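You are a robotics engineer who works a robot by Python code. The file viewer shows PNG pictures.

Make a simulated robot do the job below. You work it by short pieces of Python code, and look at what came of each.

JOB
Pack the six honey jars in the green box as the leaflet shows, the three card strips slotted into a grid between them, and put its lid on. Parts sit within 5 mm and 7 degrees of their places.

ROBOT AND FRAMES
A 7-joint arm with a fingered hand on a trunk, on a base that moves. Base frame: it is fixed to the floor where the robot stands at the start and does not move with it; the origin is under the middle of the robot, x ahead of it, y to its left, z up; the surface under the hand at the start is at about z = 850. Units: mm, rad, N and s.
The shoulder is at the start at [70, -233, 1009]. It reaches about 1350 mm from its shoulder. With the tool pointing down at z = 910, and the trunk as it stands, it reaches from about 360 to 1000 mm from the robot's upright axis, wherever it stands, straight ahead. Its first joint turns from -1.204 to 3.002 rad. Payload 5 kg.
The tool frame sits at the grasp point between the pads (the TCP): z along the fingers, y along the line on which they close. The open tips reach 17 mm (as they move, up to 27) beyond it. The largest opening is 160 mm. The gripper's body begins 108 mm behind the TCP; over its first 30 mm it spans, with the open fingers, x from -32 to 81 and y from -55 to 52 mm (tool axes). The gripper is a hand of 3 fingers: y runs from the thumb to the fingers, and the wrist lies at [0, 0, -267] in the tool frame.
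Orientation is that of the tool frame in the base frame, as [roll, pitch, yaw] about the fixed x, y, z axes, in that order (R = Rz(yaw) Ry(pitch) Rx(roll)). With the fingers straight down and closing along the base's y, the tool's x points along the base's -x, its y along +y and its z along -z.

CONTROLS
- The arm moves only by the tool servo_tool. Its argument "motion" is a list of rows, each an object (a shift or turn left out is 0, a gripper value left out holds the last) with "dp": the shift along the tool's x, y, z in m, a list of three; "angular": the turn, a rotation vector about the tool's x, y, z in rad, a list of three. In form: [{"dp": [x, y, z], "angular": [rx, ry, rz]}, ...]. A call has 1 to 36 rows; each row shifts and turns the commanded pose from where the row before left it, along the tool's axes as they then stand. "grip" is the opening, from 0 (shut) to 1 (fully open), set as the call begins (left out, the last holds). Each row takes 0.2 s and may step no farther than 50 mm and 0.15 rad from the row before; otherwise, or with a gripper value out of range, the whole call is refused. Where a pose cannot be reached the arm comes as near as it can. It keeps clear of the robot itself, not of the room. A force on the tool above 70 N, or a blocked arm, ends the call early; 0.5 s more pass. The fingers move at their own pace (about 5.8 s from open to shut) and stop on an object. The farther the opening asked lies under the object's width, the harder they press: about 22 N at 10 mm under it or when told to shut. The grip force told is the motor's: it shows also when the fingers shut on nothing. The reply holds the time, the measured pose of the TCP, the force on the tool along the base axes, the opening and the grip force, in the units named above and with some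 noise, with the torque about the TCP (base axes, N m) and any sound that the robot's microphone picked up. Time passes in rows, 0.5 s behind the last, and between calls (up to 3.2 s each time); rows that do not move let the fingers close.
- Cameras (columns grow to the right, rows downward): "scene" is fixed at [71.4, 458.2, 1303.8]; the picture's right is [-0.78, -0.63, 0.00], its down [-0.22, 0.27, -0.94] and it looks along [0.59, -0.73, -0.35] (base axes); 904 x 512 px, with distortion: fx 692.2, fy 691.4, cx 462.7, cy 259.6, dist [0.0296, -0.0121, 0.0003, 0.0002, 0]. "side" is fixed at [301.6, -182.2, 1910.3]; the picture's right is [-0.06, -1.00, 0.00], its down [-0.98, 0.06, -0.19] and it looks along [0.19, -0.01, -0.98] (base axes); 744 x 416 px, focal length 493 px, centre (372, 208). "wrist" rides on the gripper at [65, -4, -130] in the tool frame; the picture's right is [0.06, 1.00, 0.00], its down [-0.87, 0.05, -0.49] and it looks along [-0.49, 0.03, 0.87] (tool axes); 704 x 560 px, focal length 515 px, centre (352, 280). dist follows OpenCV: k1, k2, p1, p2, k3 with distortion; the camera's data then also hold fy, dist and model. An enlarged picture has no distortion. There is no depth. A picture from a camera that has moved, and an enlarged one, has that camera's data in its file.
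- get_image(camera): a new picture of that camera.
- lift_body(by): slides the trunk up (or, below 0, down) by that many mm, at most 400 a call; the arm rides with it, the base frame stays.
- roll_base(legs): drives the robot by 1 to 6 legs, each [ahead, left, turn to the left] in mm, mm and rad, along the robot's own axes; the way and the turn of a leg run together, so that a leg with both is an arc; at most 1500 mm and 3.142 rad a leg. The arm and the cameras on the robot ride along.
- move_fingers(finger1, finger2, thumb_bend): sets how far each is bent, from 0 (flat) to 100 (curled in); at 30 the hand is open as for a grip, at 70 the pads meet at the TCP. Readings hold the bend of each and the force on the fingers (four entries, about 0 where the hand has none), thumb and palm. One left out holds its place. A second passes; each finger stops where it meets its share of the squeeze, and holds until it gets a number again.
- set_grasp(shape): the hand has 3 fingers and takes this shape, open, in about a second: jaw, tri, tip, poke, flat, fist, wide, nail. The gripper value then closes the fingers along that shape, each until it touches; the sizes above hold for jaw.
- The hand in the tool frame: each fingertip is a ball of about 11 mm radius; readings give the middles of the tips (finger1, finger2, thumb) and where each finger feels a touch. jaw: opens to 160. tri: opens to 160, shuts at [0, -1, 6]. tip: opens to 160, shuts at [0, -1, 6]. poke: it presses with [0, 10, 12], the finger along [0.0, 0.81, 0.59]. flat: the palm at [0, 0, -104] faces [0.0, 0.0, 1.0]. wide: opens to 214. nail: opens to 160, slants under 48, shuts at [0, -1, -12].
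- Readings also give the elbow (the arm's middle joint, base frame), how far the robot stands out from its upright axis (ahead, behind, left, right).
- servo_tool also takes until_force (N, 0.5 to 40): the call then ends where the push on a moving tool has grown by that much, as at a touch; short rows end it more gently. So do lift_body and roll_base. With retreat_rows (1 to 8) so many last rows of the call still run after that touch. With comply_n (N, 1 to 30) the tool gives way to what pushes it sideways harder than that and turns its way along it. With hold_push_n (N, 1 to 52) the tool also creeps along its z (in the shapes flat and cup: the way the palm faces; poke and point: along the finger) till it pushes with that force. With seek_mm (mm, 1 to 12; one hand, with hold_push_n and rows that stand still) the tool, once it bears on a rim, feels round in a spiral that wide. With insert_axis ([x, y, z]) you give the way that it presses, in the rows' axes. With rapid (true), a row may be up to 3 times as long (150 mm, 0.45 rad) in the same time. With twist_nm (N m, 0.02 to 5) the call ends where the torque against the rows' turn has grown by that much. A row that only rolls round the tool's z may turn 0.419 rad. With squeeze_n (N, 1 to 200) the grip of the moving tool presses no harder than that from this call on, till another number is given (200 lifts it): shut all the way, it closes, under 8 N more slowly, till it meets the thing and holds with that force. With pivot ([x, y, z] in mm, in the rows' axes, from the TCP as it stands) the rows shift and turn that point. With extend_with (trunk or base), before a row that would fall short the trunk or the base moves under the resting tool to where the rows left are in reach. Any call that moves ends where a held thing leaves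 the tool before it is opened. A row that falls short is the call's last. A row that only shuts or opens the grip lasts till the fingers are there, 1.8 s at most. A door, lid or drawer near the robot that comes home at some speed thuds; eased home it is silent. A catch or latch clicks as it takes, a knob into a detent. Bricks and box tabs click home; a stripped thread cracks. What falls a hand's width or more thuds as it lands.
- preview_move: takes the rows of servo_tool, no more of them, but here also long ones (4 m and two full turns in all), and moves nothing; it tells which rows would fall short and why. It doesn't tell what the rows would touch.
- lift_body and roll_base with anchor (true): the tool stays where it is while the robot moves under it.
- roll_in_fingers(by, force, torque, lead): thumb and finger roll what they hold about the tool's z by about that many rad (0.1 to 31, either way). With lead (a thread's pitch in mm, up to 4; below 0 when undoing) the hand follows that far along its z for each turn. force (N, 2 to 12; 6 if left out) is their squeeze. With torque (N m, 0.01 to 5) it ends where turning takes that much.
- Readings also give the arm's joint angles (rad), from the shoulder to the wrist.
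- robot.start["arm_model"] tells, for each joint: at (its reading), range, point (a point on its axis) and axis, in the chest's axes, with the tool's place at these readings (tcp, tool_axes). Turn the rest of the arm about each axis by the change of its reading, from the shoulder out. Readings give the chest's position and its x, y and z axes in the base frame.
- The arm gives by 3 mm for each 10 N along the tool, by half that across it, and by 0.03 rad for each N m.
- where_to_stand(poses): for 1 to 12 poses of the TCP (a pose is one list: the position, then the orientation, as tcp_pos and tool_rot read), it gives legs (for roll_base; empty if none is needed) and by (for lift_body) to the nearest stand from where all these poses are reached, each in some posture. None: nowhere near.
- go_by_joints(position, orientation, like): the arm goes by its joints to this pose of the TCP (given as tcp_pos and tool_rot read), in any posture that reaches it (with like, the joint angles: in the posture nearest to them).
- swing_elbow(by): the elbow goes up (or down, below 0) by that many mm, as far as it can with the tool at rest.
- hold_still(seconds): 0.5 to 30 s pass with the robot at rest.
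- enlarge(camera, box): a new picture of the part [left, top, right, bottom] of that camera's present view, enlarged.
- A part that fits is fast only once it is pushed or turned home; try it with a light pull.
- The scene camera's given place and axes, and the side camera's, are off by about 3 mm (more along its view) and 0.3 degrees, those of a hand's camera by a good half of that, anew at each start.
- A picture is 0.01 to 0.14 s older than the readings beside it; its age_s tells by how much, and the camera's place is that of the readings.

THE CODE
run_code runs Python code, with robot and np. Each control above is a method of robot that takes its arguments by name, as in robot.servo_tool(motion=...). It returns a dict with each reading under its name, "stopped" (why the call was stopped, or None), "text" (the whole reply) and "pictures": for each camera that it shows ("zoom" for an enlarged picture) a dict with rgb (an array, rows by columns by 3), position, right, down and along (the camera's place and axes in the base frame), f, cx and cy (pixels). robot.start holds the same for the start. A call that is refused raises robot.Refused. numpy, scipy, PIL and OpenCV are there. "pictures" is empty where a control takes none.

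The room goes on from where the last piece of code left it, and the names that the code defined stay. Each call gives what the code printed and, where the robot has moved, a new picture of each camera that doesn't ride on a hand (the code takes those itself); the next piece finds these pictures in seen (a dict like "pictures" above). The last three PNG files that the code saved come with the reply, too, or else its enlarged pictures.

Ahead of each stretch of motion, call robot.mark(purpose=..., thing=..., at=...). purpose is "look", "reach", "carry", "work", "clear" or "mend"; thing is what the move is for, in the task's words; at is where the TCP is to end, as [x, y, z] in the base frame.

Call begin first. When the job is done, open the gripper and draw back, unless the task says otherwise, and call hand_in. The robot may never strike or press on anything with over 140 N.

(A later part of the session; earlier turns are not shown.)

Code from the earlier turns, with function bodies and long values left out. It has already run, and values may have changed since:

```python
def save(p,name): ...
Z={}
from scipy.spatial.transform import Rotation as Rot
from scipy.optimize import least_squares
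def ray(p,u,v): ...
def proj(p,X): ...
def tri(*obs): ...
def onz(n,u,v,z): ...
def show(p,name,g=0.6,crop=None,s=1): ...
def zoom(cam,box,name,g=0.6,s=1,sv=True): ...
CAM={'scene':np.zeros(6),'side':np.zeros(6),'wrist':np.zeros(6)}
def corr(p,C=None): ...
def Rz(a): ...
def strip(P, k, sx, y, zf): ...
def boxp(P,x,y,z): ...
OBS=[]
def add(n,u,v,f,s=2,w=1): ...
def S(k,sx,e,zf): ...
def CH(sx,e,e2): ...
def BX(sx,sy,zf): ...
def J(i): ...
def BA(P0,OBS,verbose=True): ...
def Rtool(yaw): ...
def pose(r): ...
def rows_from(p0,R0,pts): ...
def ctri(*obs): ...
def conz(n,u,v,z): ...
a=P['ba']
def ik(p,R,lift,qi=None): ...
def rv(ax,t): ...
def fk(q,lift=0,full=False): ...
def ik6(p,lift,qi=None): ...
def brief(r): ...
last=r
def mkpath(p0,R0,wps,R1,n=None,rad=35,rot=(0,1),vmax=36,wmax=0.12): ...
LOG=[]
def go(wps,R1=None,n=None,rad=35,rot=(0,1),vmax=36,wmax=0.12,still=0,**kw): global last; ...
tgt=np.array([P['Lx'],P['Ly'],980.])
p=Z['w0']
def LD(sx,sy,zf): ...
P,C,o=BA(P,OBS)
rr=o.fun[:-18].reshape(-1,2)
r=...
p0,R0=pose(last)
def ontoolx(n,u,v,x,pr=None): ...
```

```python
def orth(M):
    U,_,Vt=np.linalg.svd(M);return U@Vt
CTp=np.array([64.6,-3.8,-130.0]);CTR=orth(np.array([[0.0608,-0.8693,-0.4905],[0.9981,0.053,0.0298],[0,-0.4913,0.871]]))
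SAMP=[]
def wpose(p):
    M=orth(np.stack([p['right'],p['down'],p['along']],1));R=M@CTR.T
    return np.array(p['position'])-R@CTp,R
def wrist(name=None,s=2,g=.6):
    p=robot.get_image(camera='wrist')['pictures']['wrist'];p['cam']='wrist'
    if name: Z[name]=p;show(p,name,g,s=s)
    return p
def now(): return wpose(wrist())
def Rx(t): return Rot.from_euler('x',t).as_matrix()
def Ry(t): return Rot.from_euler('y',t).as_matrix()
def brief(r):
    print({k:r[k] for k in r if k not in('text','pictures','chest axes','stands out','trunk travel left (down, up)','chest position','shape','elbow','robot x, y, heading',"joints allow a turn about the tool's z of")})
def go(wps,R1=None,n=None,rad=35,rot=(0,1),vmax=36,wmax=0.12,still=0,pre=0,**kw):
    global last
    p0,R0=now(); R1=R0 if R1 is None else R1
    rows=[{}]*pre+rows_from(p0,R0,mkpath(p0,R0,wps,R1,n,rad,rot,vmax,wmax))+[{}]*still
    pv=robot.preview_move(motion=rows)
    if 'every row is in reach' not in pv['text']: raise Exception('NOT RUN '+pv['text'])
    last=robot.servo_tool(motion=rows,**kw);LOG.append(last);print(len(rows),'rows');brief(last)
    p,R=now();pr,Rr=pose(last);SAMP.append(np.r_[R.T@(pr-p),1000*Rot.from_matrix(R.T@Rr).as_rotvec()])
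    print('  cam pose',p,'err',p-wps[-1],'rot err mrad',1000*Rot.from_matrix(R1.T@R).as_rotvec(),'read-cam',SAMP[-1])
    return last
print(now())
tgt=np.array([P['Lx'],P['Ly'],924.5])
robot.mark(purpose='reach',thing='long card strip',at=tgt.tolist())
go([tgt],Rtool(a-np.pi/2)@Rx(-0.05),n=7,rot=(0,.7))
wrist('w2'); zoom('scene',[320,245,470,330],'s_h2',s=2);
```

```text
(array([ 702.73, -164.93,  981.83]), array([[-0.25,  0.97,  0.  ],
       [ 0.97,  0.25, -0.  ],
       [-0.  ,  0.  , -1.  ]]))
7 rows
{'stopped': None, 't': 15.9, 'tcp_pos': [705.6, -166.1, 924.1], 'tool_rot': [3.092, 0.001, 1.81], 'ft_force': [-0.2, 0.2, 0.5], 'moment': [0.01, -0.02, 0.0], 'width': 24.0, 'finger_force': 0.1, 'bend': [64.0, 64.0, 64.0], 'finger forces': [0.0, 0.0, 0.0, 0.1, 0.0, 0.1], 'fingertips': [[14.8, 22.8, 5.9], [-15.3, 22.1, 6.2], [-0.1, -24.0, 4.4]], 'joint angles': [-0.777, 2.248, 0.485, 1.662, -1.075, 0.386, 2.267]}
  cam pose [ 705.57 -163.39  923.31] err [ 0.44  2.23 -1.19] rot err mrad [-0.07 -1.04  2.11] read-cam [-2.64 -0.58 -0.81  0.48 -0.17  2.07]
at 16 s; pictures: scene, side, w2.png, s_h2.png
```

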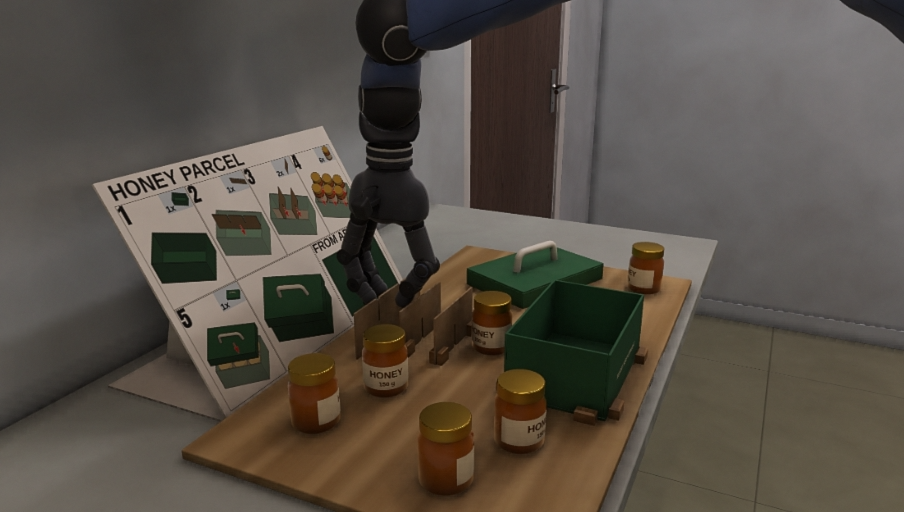

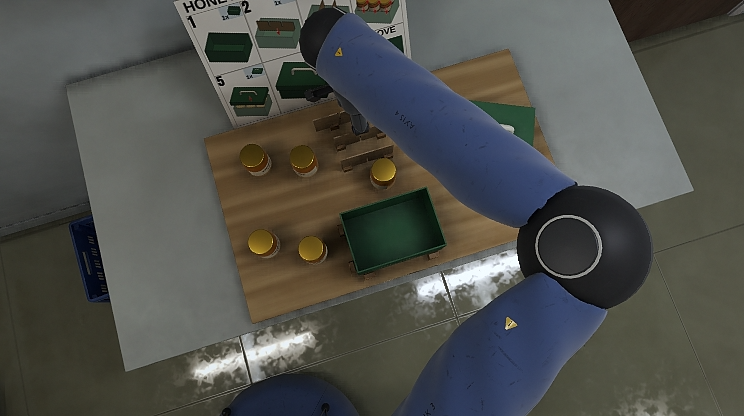

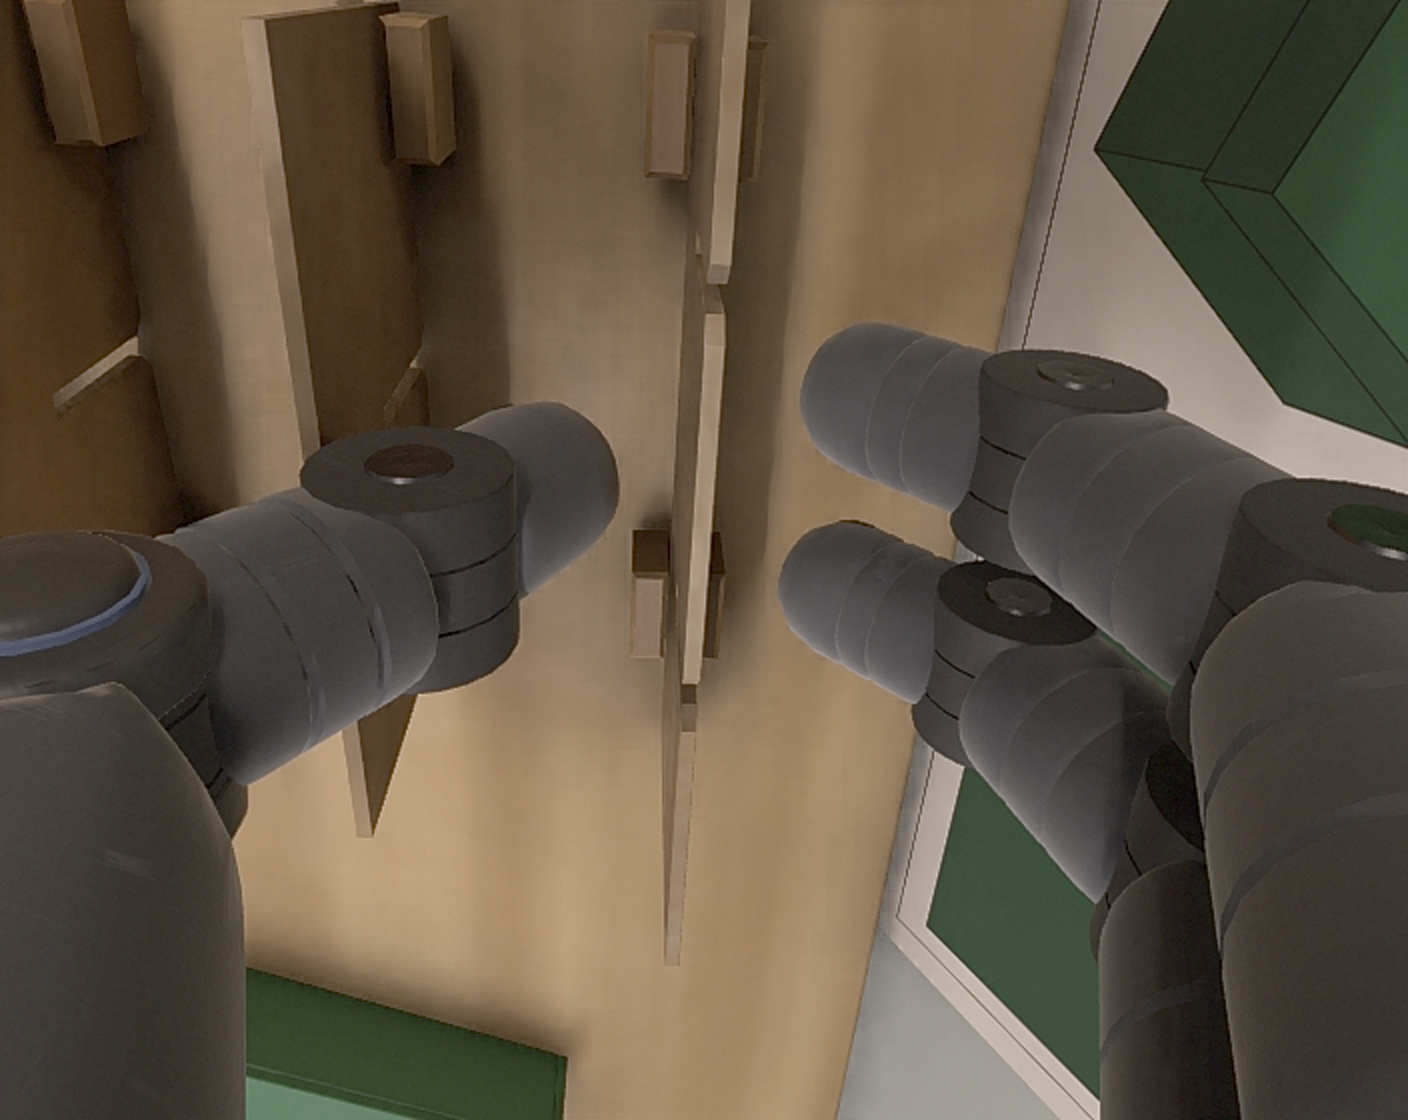

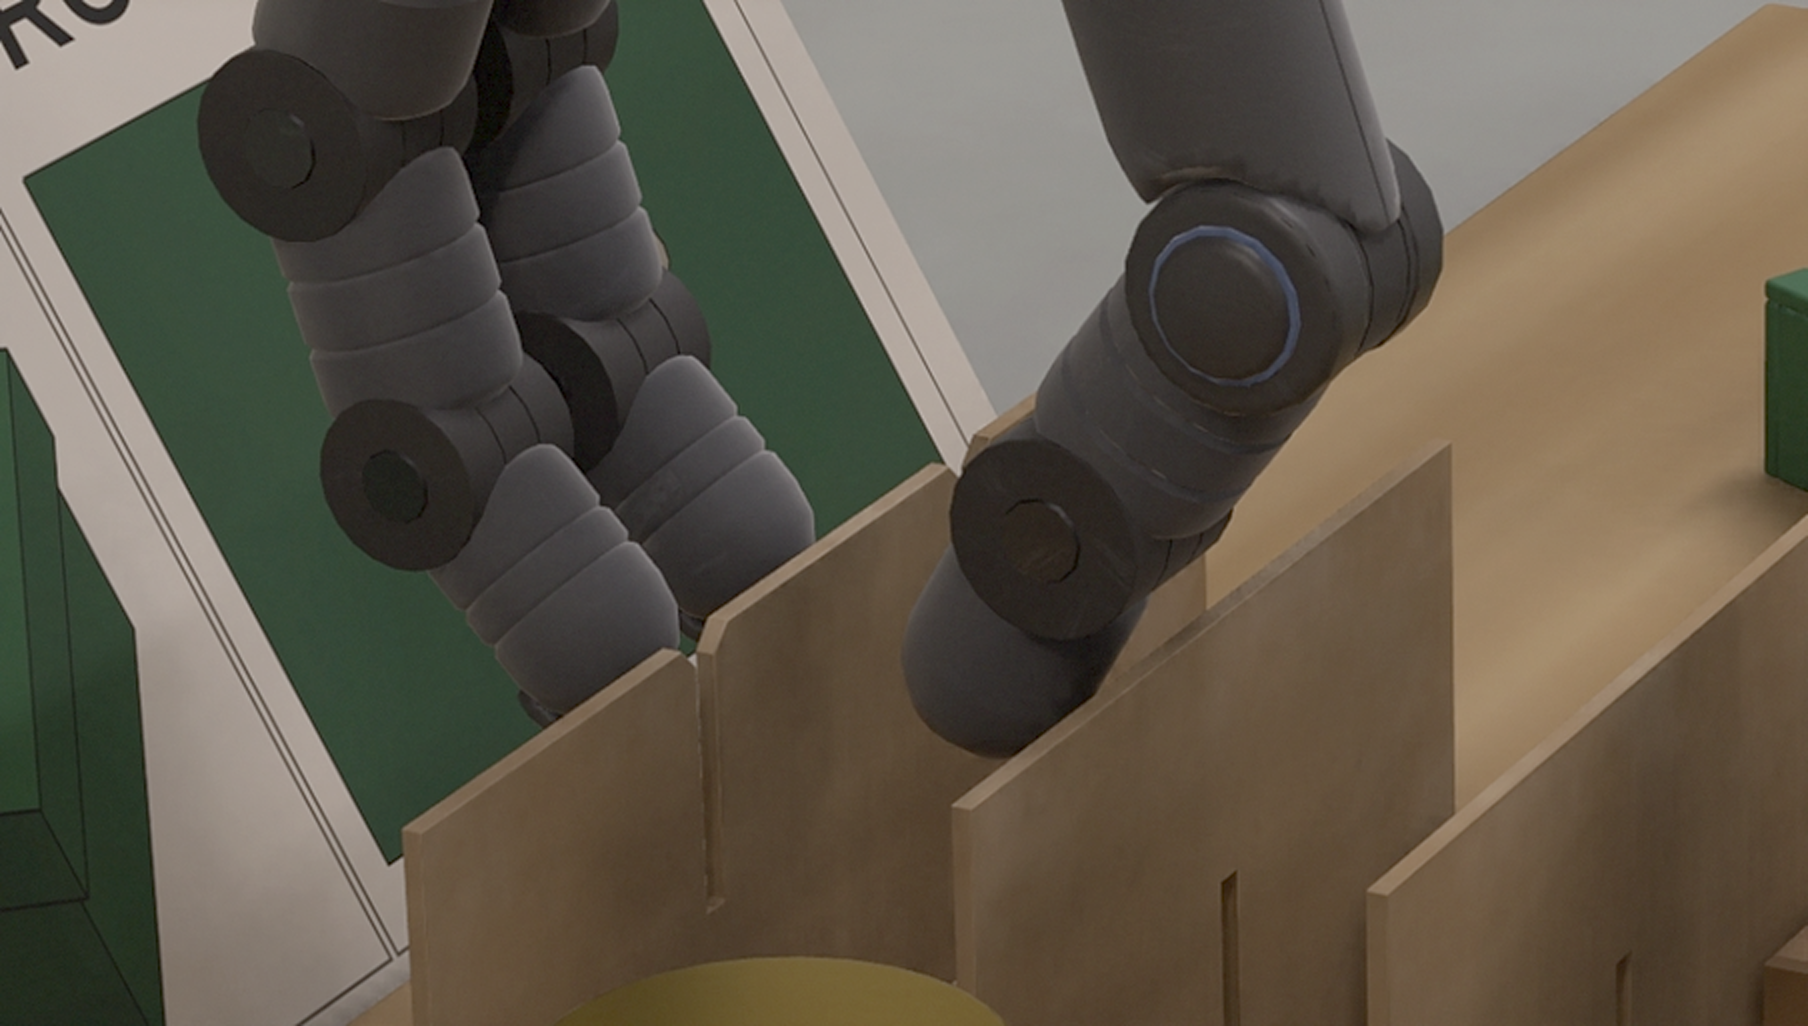

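```python
def pnp(obs,prior=1.0):
    # obs: (name,u,v,X); returns shift of wrist camera (camera frame) on top of CAM
    def res(x):
        C=dict(CAM);C['wrist']=CAM['wrist']+x
        return np.r_[np.concatenate([proj(corr(Z[n],C),X)-[u,v] for n,u,v,X in obs])/.4,x[:3]/(3*prior),x[3:]/(.01*prior)]
    o=least_squares(res,np.zeros(6),x_scale='jac')
    q=corr(Z[obs[0][0]],{'wrist':o.x})
    return o.x,wpose(q),np.sqrt(np.mean(o.fun[:-6]**2))*.4
ob=[('w2',u/2,v/2,f(P)) for (u,v),f in [((241,18),S('B',-1,1,1)),((266,18),S('B',1,1,1)),((357,836),S('B',-1,-1,1)),((372,836),S('B',1,-1,1)),((397,4),S('B',1,1,0)),((709,265),CH(-1,1,1)),((730,266),CH(1,1,1)),((704,345),CH(-1,1,-1)),((724,346),CH(1,1,-1)),((680,731),CH(-1,-1,-1)),((696,732),CH(1,-1,-1)),((665,964),S('L',-1,-1,1)),((679,965),S('L',1,-1,1)),((568,1057),LD(1,1,0))]]
x,(pp,RR),e=pnp(ob);print(x[:3],x[3:]*1000,pp,e,1000*Rot.from_matrix((Rtool(a-np.pi/2)@Rx(-0.05)).T@RR).as_rotvec())
for nm,A_,B_ in [('f1 distal',(394,486),(1075,372)),('f1 mid',(280,148),(1385,528)),('th distal',(1040,541),(408,461))]:
    X,e=tri((corr(Z['s_h2']),A_[0]/2,A_[1]/2),(corr(Z['w2'],{'wrist':CAM['wrist']+x}),B_[0]/2,B_[1]/2));print(nm,RR.T@(X-pp),e)
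last=robot.servo_tool(motion=[{}]*6,grip=0,squeeze_n=10);brief(last)
print(now())
wrist('w3'); zoom('scene',[320,245,500,365],'s_h3',s=2);
```

```text
[-0.39  2.12 -0.45] [-0.55 -0.73  0.05] [ 705.53 -165.17  924.76] 0.3873780226186706 [ 0.51 -1.63  2.51]
f1 distal [ 26.62  41.59 -13.86] [0.02 0.02]
f1 mid [ 27.37  55.59 -52.6 ] [0.17 0.17]
th distal [ 13.05 -35.06 -19.59] [0.1 0.1]
{'stopped': None, 't': 18.3, 'tcp_pos': [705.6, -165.9, 924.3], 'tool_rot': [3.09, 0.002, 1.811], 'ft_force': [0.0, -0.4, 0.8], 'mean force': [0.02, 0.19, 0.07], 'moment': [0.03, 0.02, 0.02], 'width': 0.4, 'finger_force': 9.7, 'bend': [70.0, 70.0, 71.0], 'finger forces': [3.9, 4.0, 0.0, 0.0, 8.0, 0.0], 'fingertips': [[15.1, 9.7, 6.4], [-13.7, 10.1, 6.1], [0.3, -11.8, 3.2]], 'touch': [[14.8, 1.4, 4.5], [-15.3, 0.6, 5.2], [-0.4, -0.9, 5.2]], 'joint angles': [-0.777, 2.248, 0.485, 1.662, -1.075, 0.386, 2.267]}
(array([ 705.59, -163.13,  923.61]), array([[-0.24,  0.97,  0.05],
       [ 0.97,  0.24,  0.01],
       [-0.  ,  0.05, -1.  ]]))
at 18 s; pictures: scene, side, w3.png, s_h3.png
```

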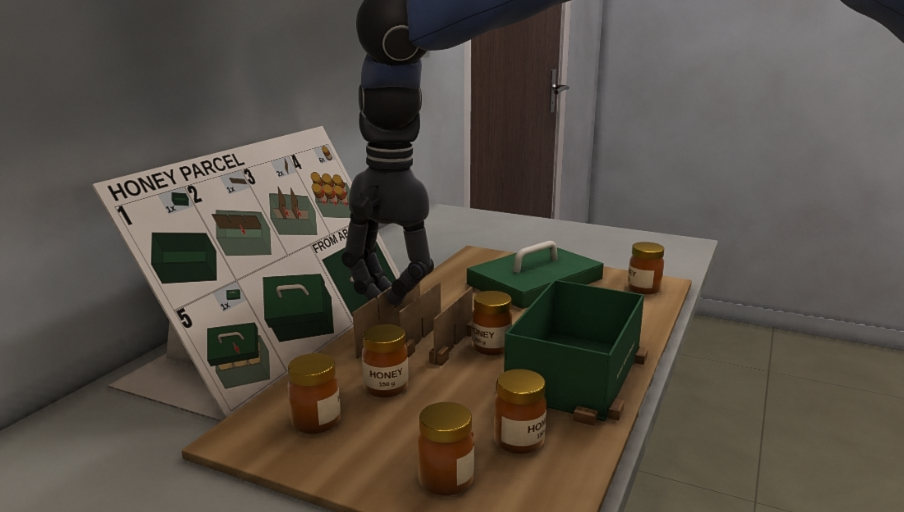

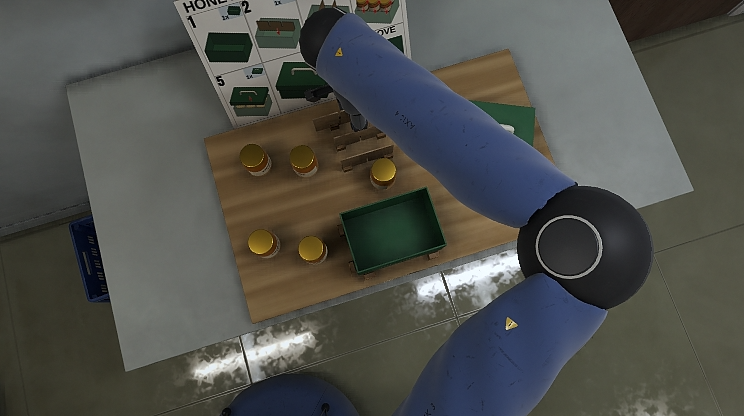

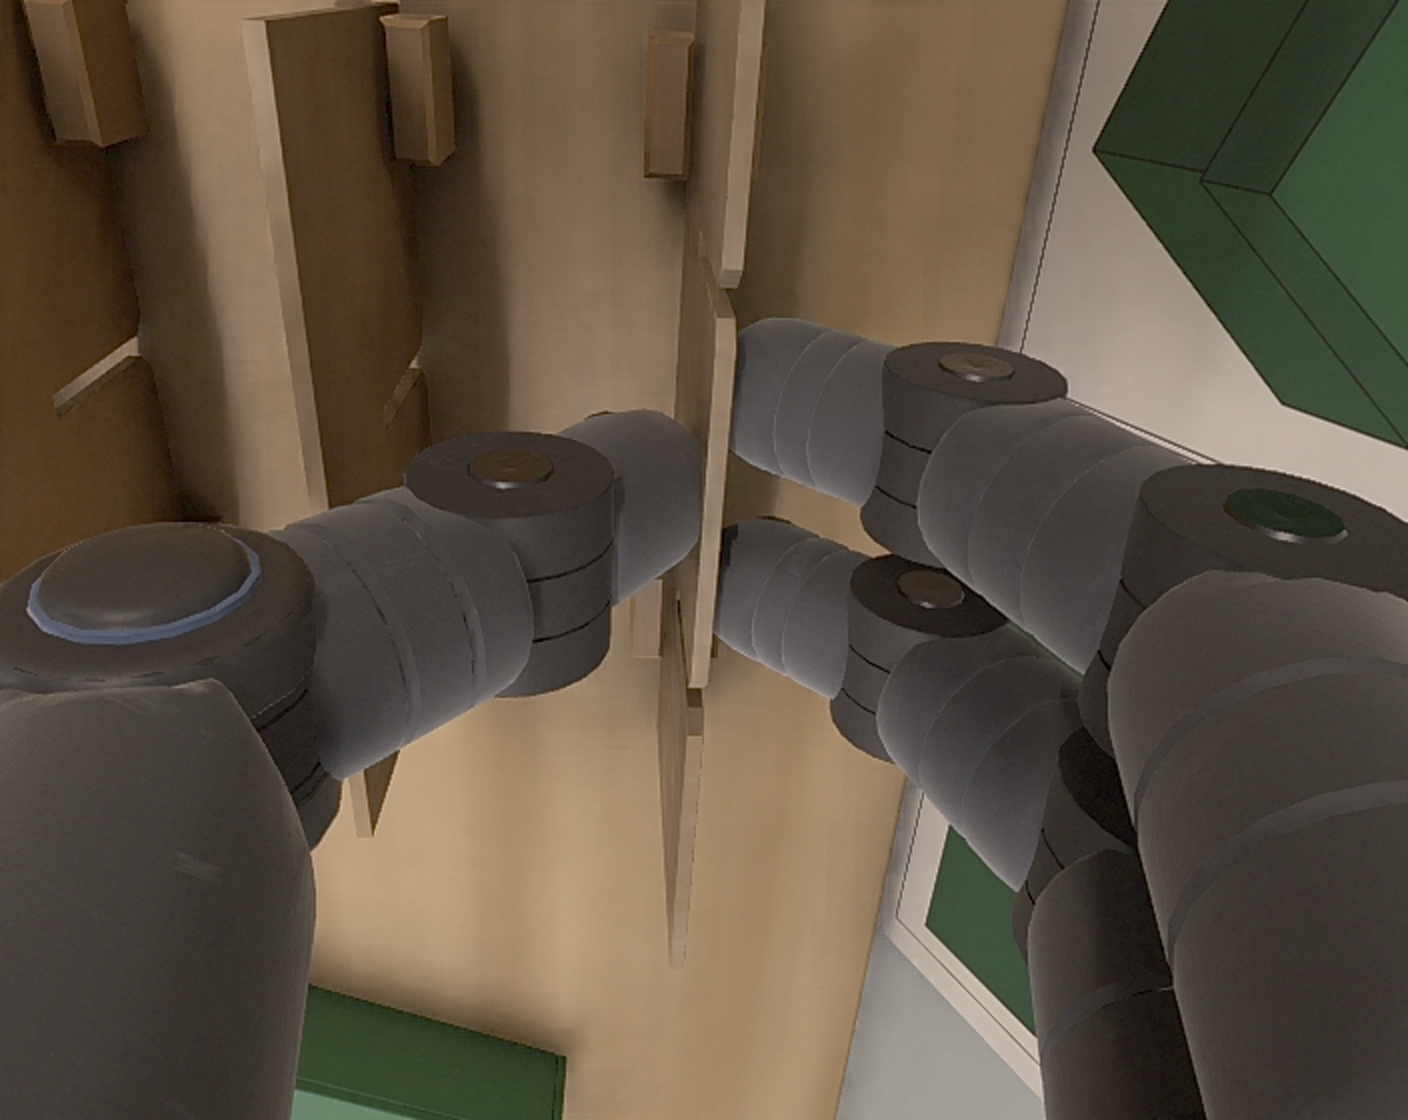

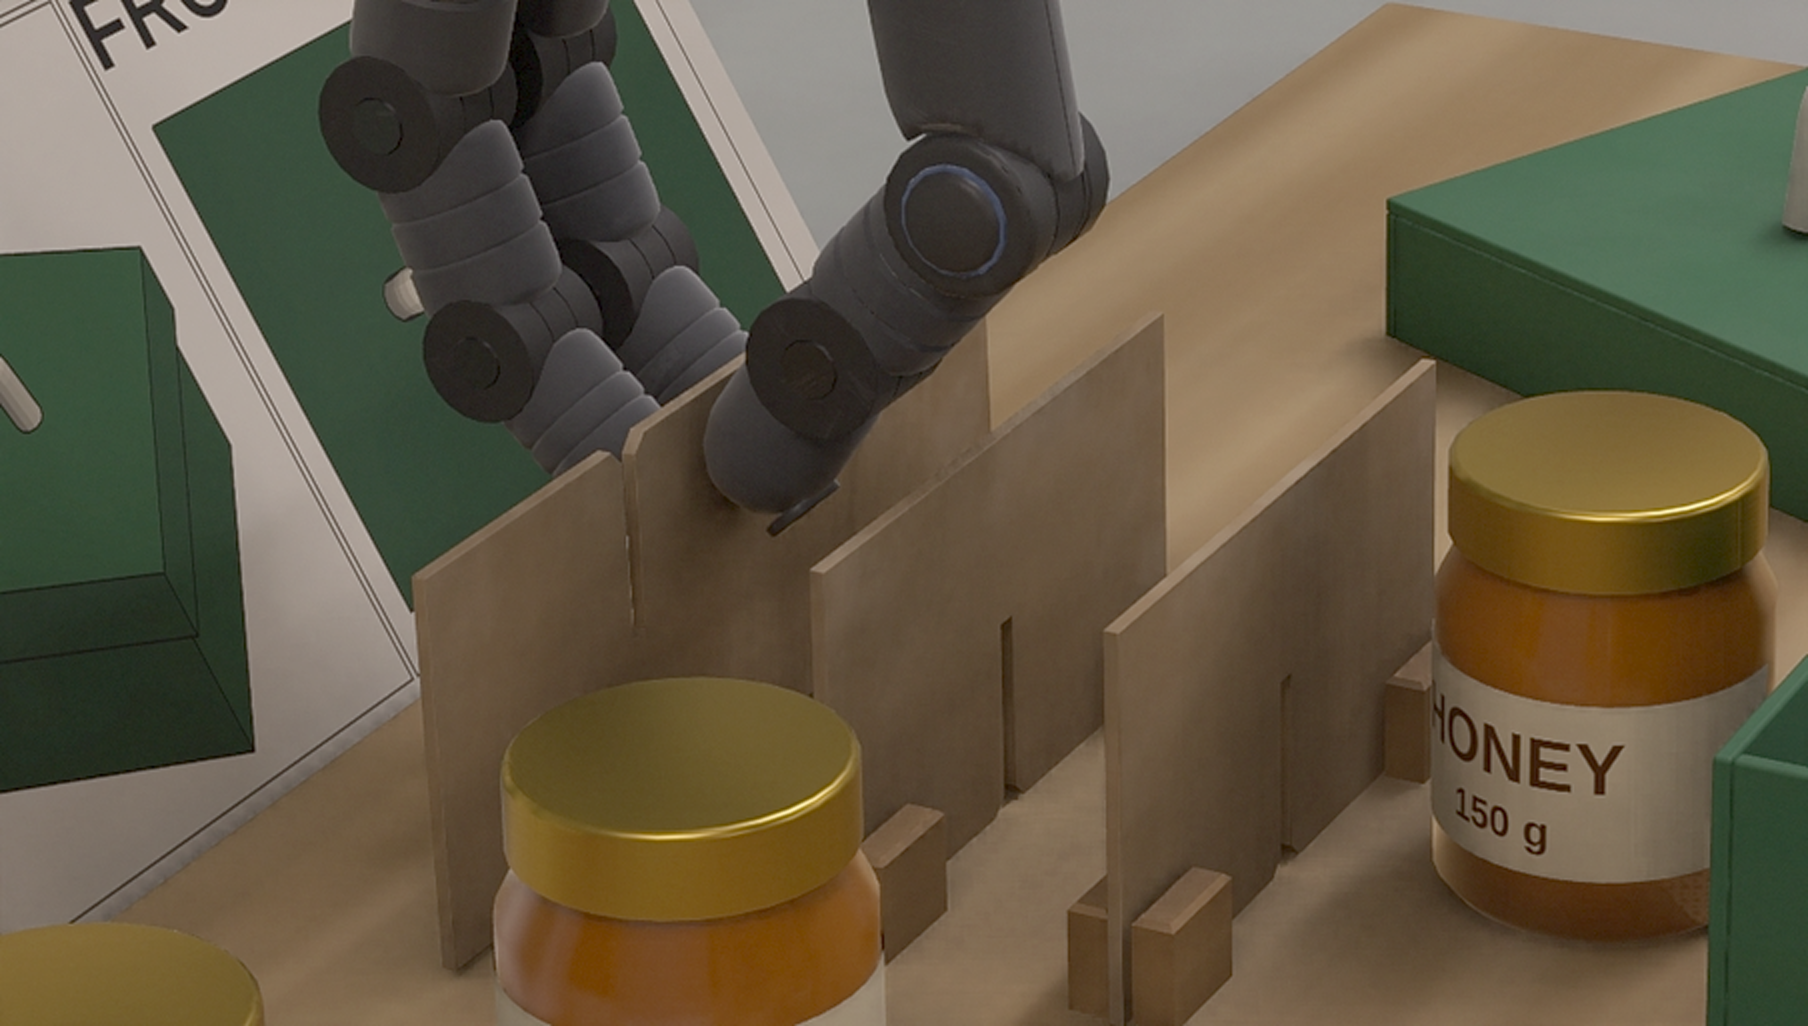

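```python
CUR=[np.array([705.5,-165.2,924.7]),Rtool(a-np.pi/2)@Rx(-0.05)@Rot.from_rotvec([0,-0.0012,0.0025]).as_matrix()]
def go(wps,R1=None,n=None,rad=35,rot=(0,1),vmax=36,wmax=0.12,still=0,pre=0,**kw):
    global last
    p0,R0=CUR; R1=R0 if R1 is None else R1
    rows=[{}]*pre+rows_from(p0,R0,mkpath(p0,R0,wps,R1,n,rad,rot,vmax,wmax))+[{}]*still
    pv=robot.preview_move(motion=rows)
    if 'every row is in reach' not in pv['text']: raise Exception('NOT RUN '+pv['text'])
    off=p0-pose(last)[0]
    last=robot.servo_tool(motion=rows,**kw);LOG.append(last);print(len(rows),'rows');brief(last)
    CUR[:]=[np.array(wps[-1],float),R1]
    p,R=now();pr,Rr=pose(last)
    print('  read-tgt',pr-CUR[0],1000*Rot.from_matrix(R1.T@Rr).as_rotvec(),' cam-tgt',p-CUR[0],1000*Rot.from_matrix(R1.T@R).as_rotvec())
    if last['stopped']: CUR[0]=pr+off; print('STOPPED',last['stopped'],CUR[0])
    return last
a=P['ba']
def B(x,y,z): return np.array([P['bx'],P['by'],0])+Rz(P['ba'])@np.array([x,y,z],float)
def toB(X): return Rz(P['ba']).T@(np.asarray(X)-[P['bx'],P['by'],0])
robot.mark(purpose='carry',thing='long card strip',at=B(0,0,927).tolist())
go([CUR[0]+[0,0,110],B(0,0,1022)],Rtool(a-np.pi/2)@Rx(-0.05),rad=65,vmax=28,rot=(.3,1))
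wrist('w4'); zoom('scene',[490,215,670,375],'s_h4',s=2); zoom('side',[325,175,465,285],'t_h4',s=2);
```

```text
17 rows
{'stopped': None, 't': 22.2, 'tcp_pos': [443.5, -230.4, 1019.7], 'tool_rot': [3.09, 0.002, 1.811], 'ft_force': [-0.2, 0.6, 0.1], 'moment': [-0.04, -0.05, 0.03], 'width': 0.4, 'finger_force': 10.0, 'bend': [70.0, 70.0, 71.0], 'finger forces': [4.1, 3.9, 0.1, 0.1, 8.0, 0.1], 'fingertips': [[15.1, 9.7, 6.4], [-13.7, 10.1, 6.1], [0.3, -11.8, 3.2]], 'touch': [[15.2, 1.2, 5.0], [-14.5, 0.6, 4.9], [0.1, -0.9, 4.9]], 'joint angles': [0.04, 2.105, -0.014, 2.244, -1.206, 0.384, 2.391]}
  read-tgt [ 0.43  0.17 -2.3 ] [-1.59 -2.17  3.25]  cam-tgt [-0.09  0.52 -0.47] [-0.59 -4.19  1.25]
at 22 s; pictures: scene, side, w4.png, s_h4.png, t_h4.png
```

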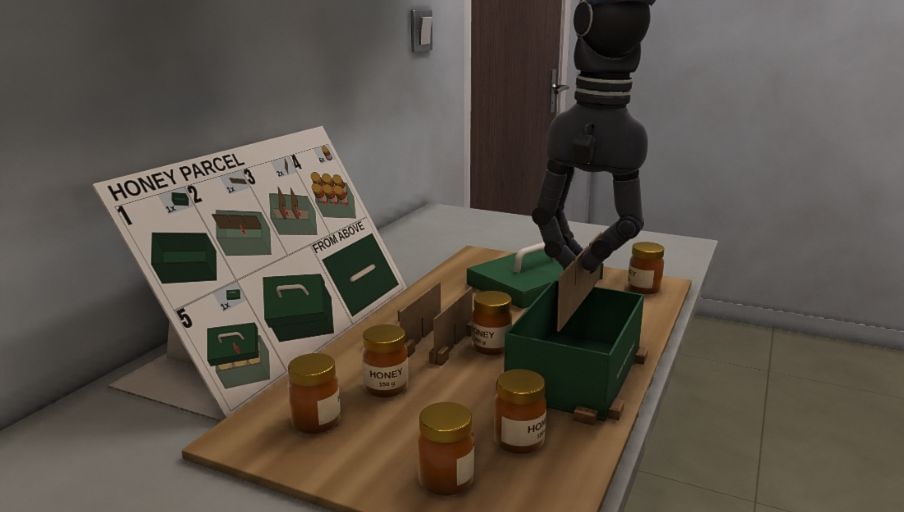

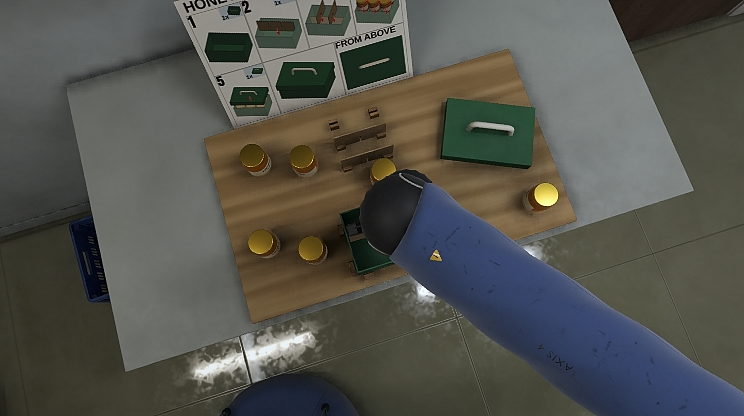

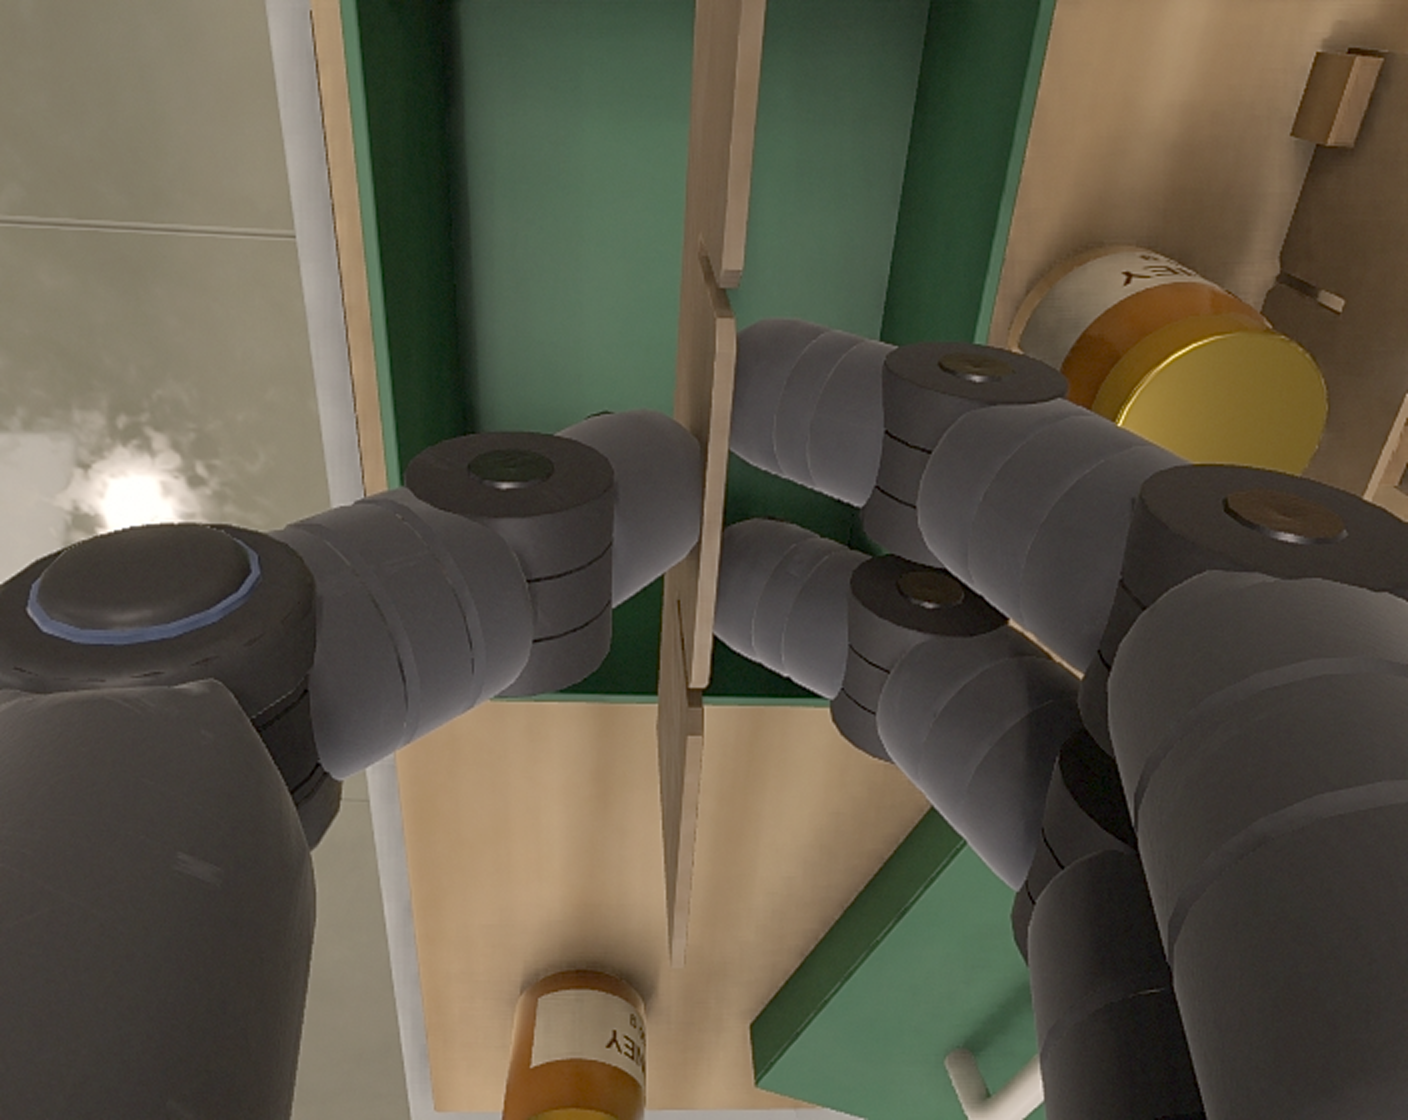

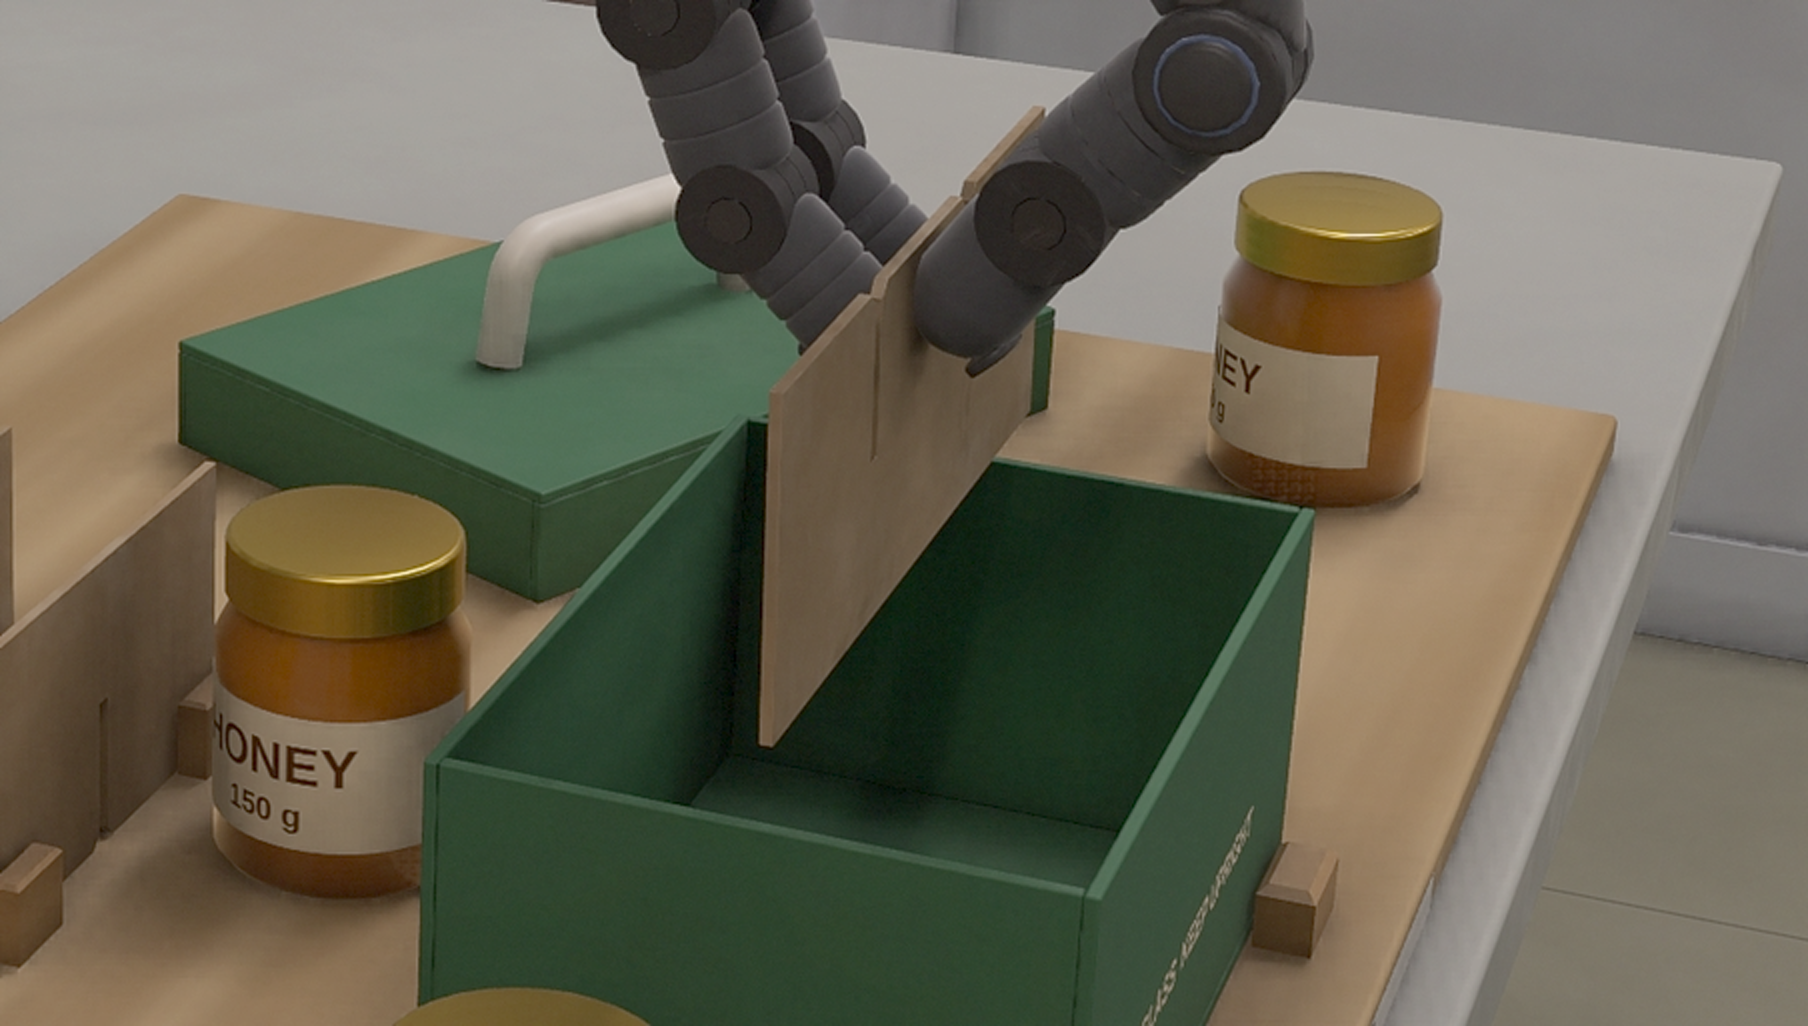

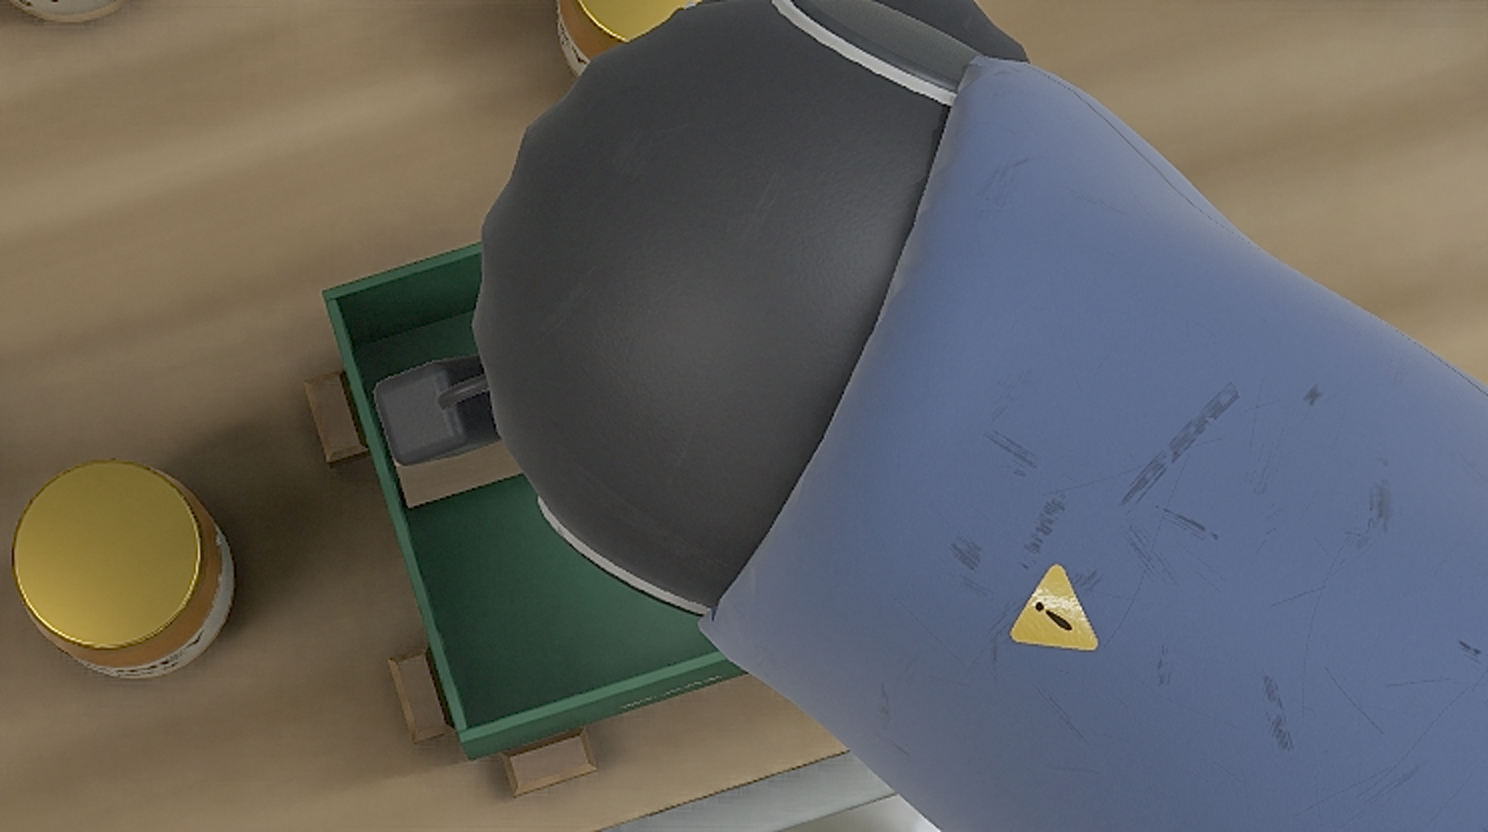

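```python
from scipy.ndimage import map_coordinates,gaussian_filter
H,T,LL,LS=P['H'],2.3,P['LL'],P['LS']
def place(x,q):  # x: pose in box frame (pos, rotvec); q: local points
    return (Rz(P['ba'])@(x[:3]+Rot.from_rotvec(x[3:6]).apply(np.atleast_2d(q))).T).T+[P['bx'],P['by'],0]
def edgepts(p,A,Bq,w=3,step=5,thr=1.5):
    if 'sm' not in p: p['sm']=gaussian_filter(255*(np.asarray(p['rgb'],float)/255)**.7,(.7,.7,0))
    img=p['sm'];c=corr(p,p.get('C'))
    N=int(min(80,max(3,np.linalg.norm(proj(c,A)-proj(c,Bq))/step)))
    ts=(np.arange(N)+.5)/N;uv=proj(c,A+ts[:,None]*(Bq-A));d=uv[-1]-uv[0];d/=np.linalg.norm(d);nn=np.array([-d[1],d[0]])
    s=np.arange(-w-1,w+1.01,.25);out=[]
    for t,u in zip(ts,uv):
        if not(w+3<u[0]<img.shape[1]-w-3 and w+3<u[1]<img.shape[0]-w-3): continue
        xy=u[None,None]+s[:,None,None]*nn+np.array([-2,-1,0,1,2])[None,:,None]*d-.5
        pr=np.stack([map_coordinates(img[...,k],[xy[...,1],xy[...,0]],order=1).mean(1) for k in range(3)],1)
        g=np.linalg.norm(pr[4:]-pr[:-4],axis=1);ss=s[2:-2];i=g.argmax()
        if i<2 or i>len(g)-3 or g[i]<thr: continue
        ww=np.clip(g-.6*g[i],0,None)*(np.abs(ss-ss[i])<1.6)
        out.append((t,u+nn*(ww@ss)/ww.sum(),nn))
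    return out
def fitpose(x0,pts=(),edges=(),sig=(5,5,5,.1,.1,.1),xp=None,ws=(3,2,2),verbose=True):
    x=np.array(x0,float);xp=x.copy() if xp is None else np.array(xp,float);E=[]
    cc={n:corr(Z[n],Z[n].get('C')) for n in set([o[0] for o in pts]+[e[0] for e in edges])}
    def res(x):
        r=[(proj(cc[n],place(x,q)[0])-np.array(uv)/2)/.6 for n,uv,q in pts]
        r+=[((proj(cc[n],place(x,Q))-U)*Nn).sum(1)/(.3*np.sqrt(max(1,len(Q)/3))) for n,Q,U,Nn in E]
        return np.concatenate(r+[(x-xp)/sig])
    if pts: x=least_squares(res,x,x_scale='jac').x
    for w in (ws if edges else []):
        E=[]
        for n,A,Bq in edges:
            A=np.array(A,float);Bq=np.array(Bq,float);W=place(x,[A,Bq]);o=edgepts(Z[n],W[0],W[1],w)
            if len(o)<3: continue
            t=np.array([k[0] for k in o]);Q=A+t[:,None]*(Bq-A);U=np.array([k[1] for k in o]);Nn=np.array([k[2] for k in o])
            d=((proj(cc[n],place(x,Q))-U)*Nn).sum(1);ok=np.abs(d-np.median(d))<max(.5,3*np.median(np.abs(d-np.median(d))))
            E.append((n,Q[ok],U[ok],Nn[ok]))
        x=least_squares(res,x,x_scale='jac',loss='soft_l1').x
    o=least_squares(res,x,x_scale='jac',loss='soft_l1');x=o.x;sd=np.sqrt(np.diag(np.linalg.inv(o.jac.T@o.jac)))
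    if verbose:
        print('pose',x[:3],'deg',np.degrees(x[3:]),' sd',sd[:3],np.degrees(sd[3:]))
        if pts: print('  pts res',np.abs(o.fun[:2*len(pts)]*.6).max().round(2))
        print('  edges',[(n,len(Q),round(float(((proj(cc[n],place(x,Q))-U)*Nn).sum(1).mean()),2)) for n,Q,U,Nn in E])
    return x
def sp(sx,y,z): return [sx*T/2,y,z]
h=LL/2
pts=[('s_h4',(769,391),sp(1,h,H)),('s_h4',(781,393),sp(-1,h,H)),('s_h4',(759,744),sp(1,h,0)),('s_h4',(771,746),sp(-1,h,0)),('s_h4',(1035,106),sp(1,-h,H)),('s_h4',(1046,108),sp(-1,-h,H)),('s_h4',(1029,415),sp(-1,-h,0)),('t_h4',(409,508),sp(-1,h,0))]
xL=fitpose([0,0,963,0,0,0],pts)
zoom('scene',[510,255,660,340],'s4a',sv=False);zoom('scene',[510,225,660,310],'s4b',sv=False);zoom('side',[300,200,424,269],'t4a',s=2)
ed=[]
for n in ['s4a','s4b']: ed+=[(n,sp(1,h,2),sp(1,h,H-2)),(n,sp(-1,h-2,0),sp(-1,-h+25,0)),(n,sp(1,h-2,H),sp(1,37,H)),(n,sp(1,23,H),sp(1,-23,H)),(n,sp(1,-37,H),sp(1,-h+2,H)),(n,sp(-1,-h,2),sp(-1,-h,19))]
ed+=[('t4a',sp(-1,h-1,0),sp(-1,h-28,0)),('t4a',sp(-1,h,2),sp(-1,h,50))]
xL=fitpose(xL,pts,ed)
zoom('side',[425,92,549,172],'t_lid',s=2);zoom('side',[480,160,604,229],'t_j6',s=2);
```

```text
pose [ -0.53  -0.85 962.17] deg [ 0.39  1.51 -0.29]  sd [0.22 0.51 0.25] [0.09 0.19 0.08]
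  pts res 2.18
  edges []
pose [ -0.69  -0.79 962.24] deg [ 0.34  1.83 -0.2 ]  sd [0.02 0.06 0.04] [0.03 0.03 0.01]
  pts res 2.47
  edges [('s4a', 62, 0.35), ('s4a', 68, -0.02), ('s4a', 22, 0.06), ('s4a', 3, -0.03), ('s4a', 14, 0.01), ('s4b', 36, -0.07), ('s4b', 38, -0.14), ('s4b', 22, -0.01), ('s4b', 19, 0.02), ('s4b', 17, 0.16), ('s4b', 14, -0.01), ('t4a', 16, -0.48), ('t4a', 5, -0.1)]
at 22 s; pictures: t4a.png, t_lid.png, t_j6.png
```

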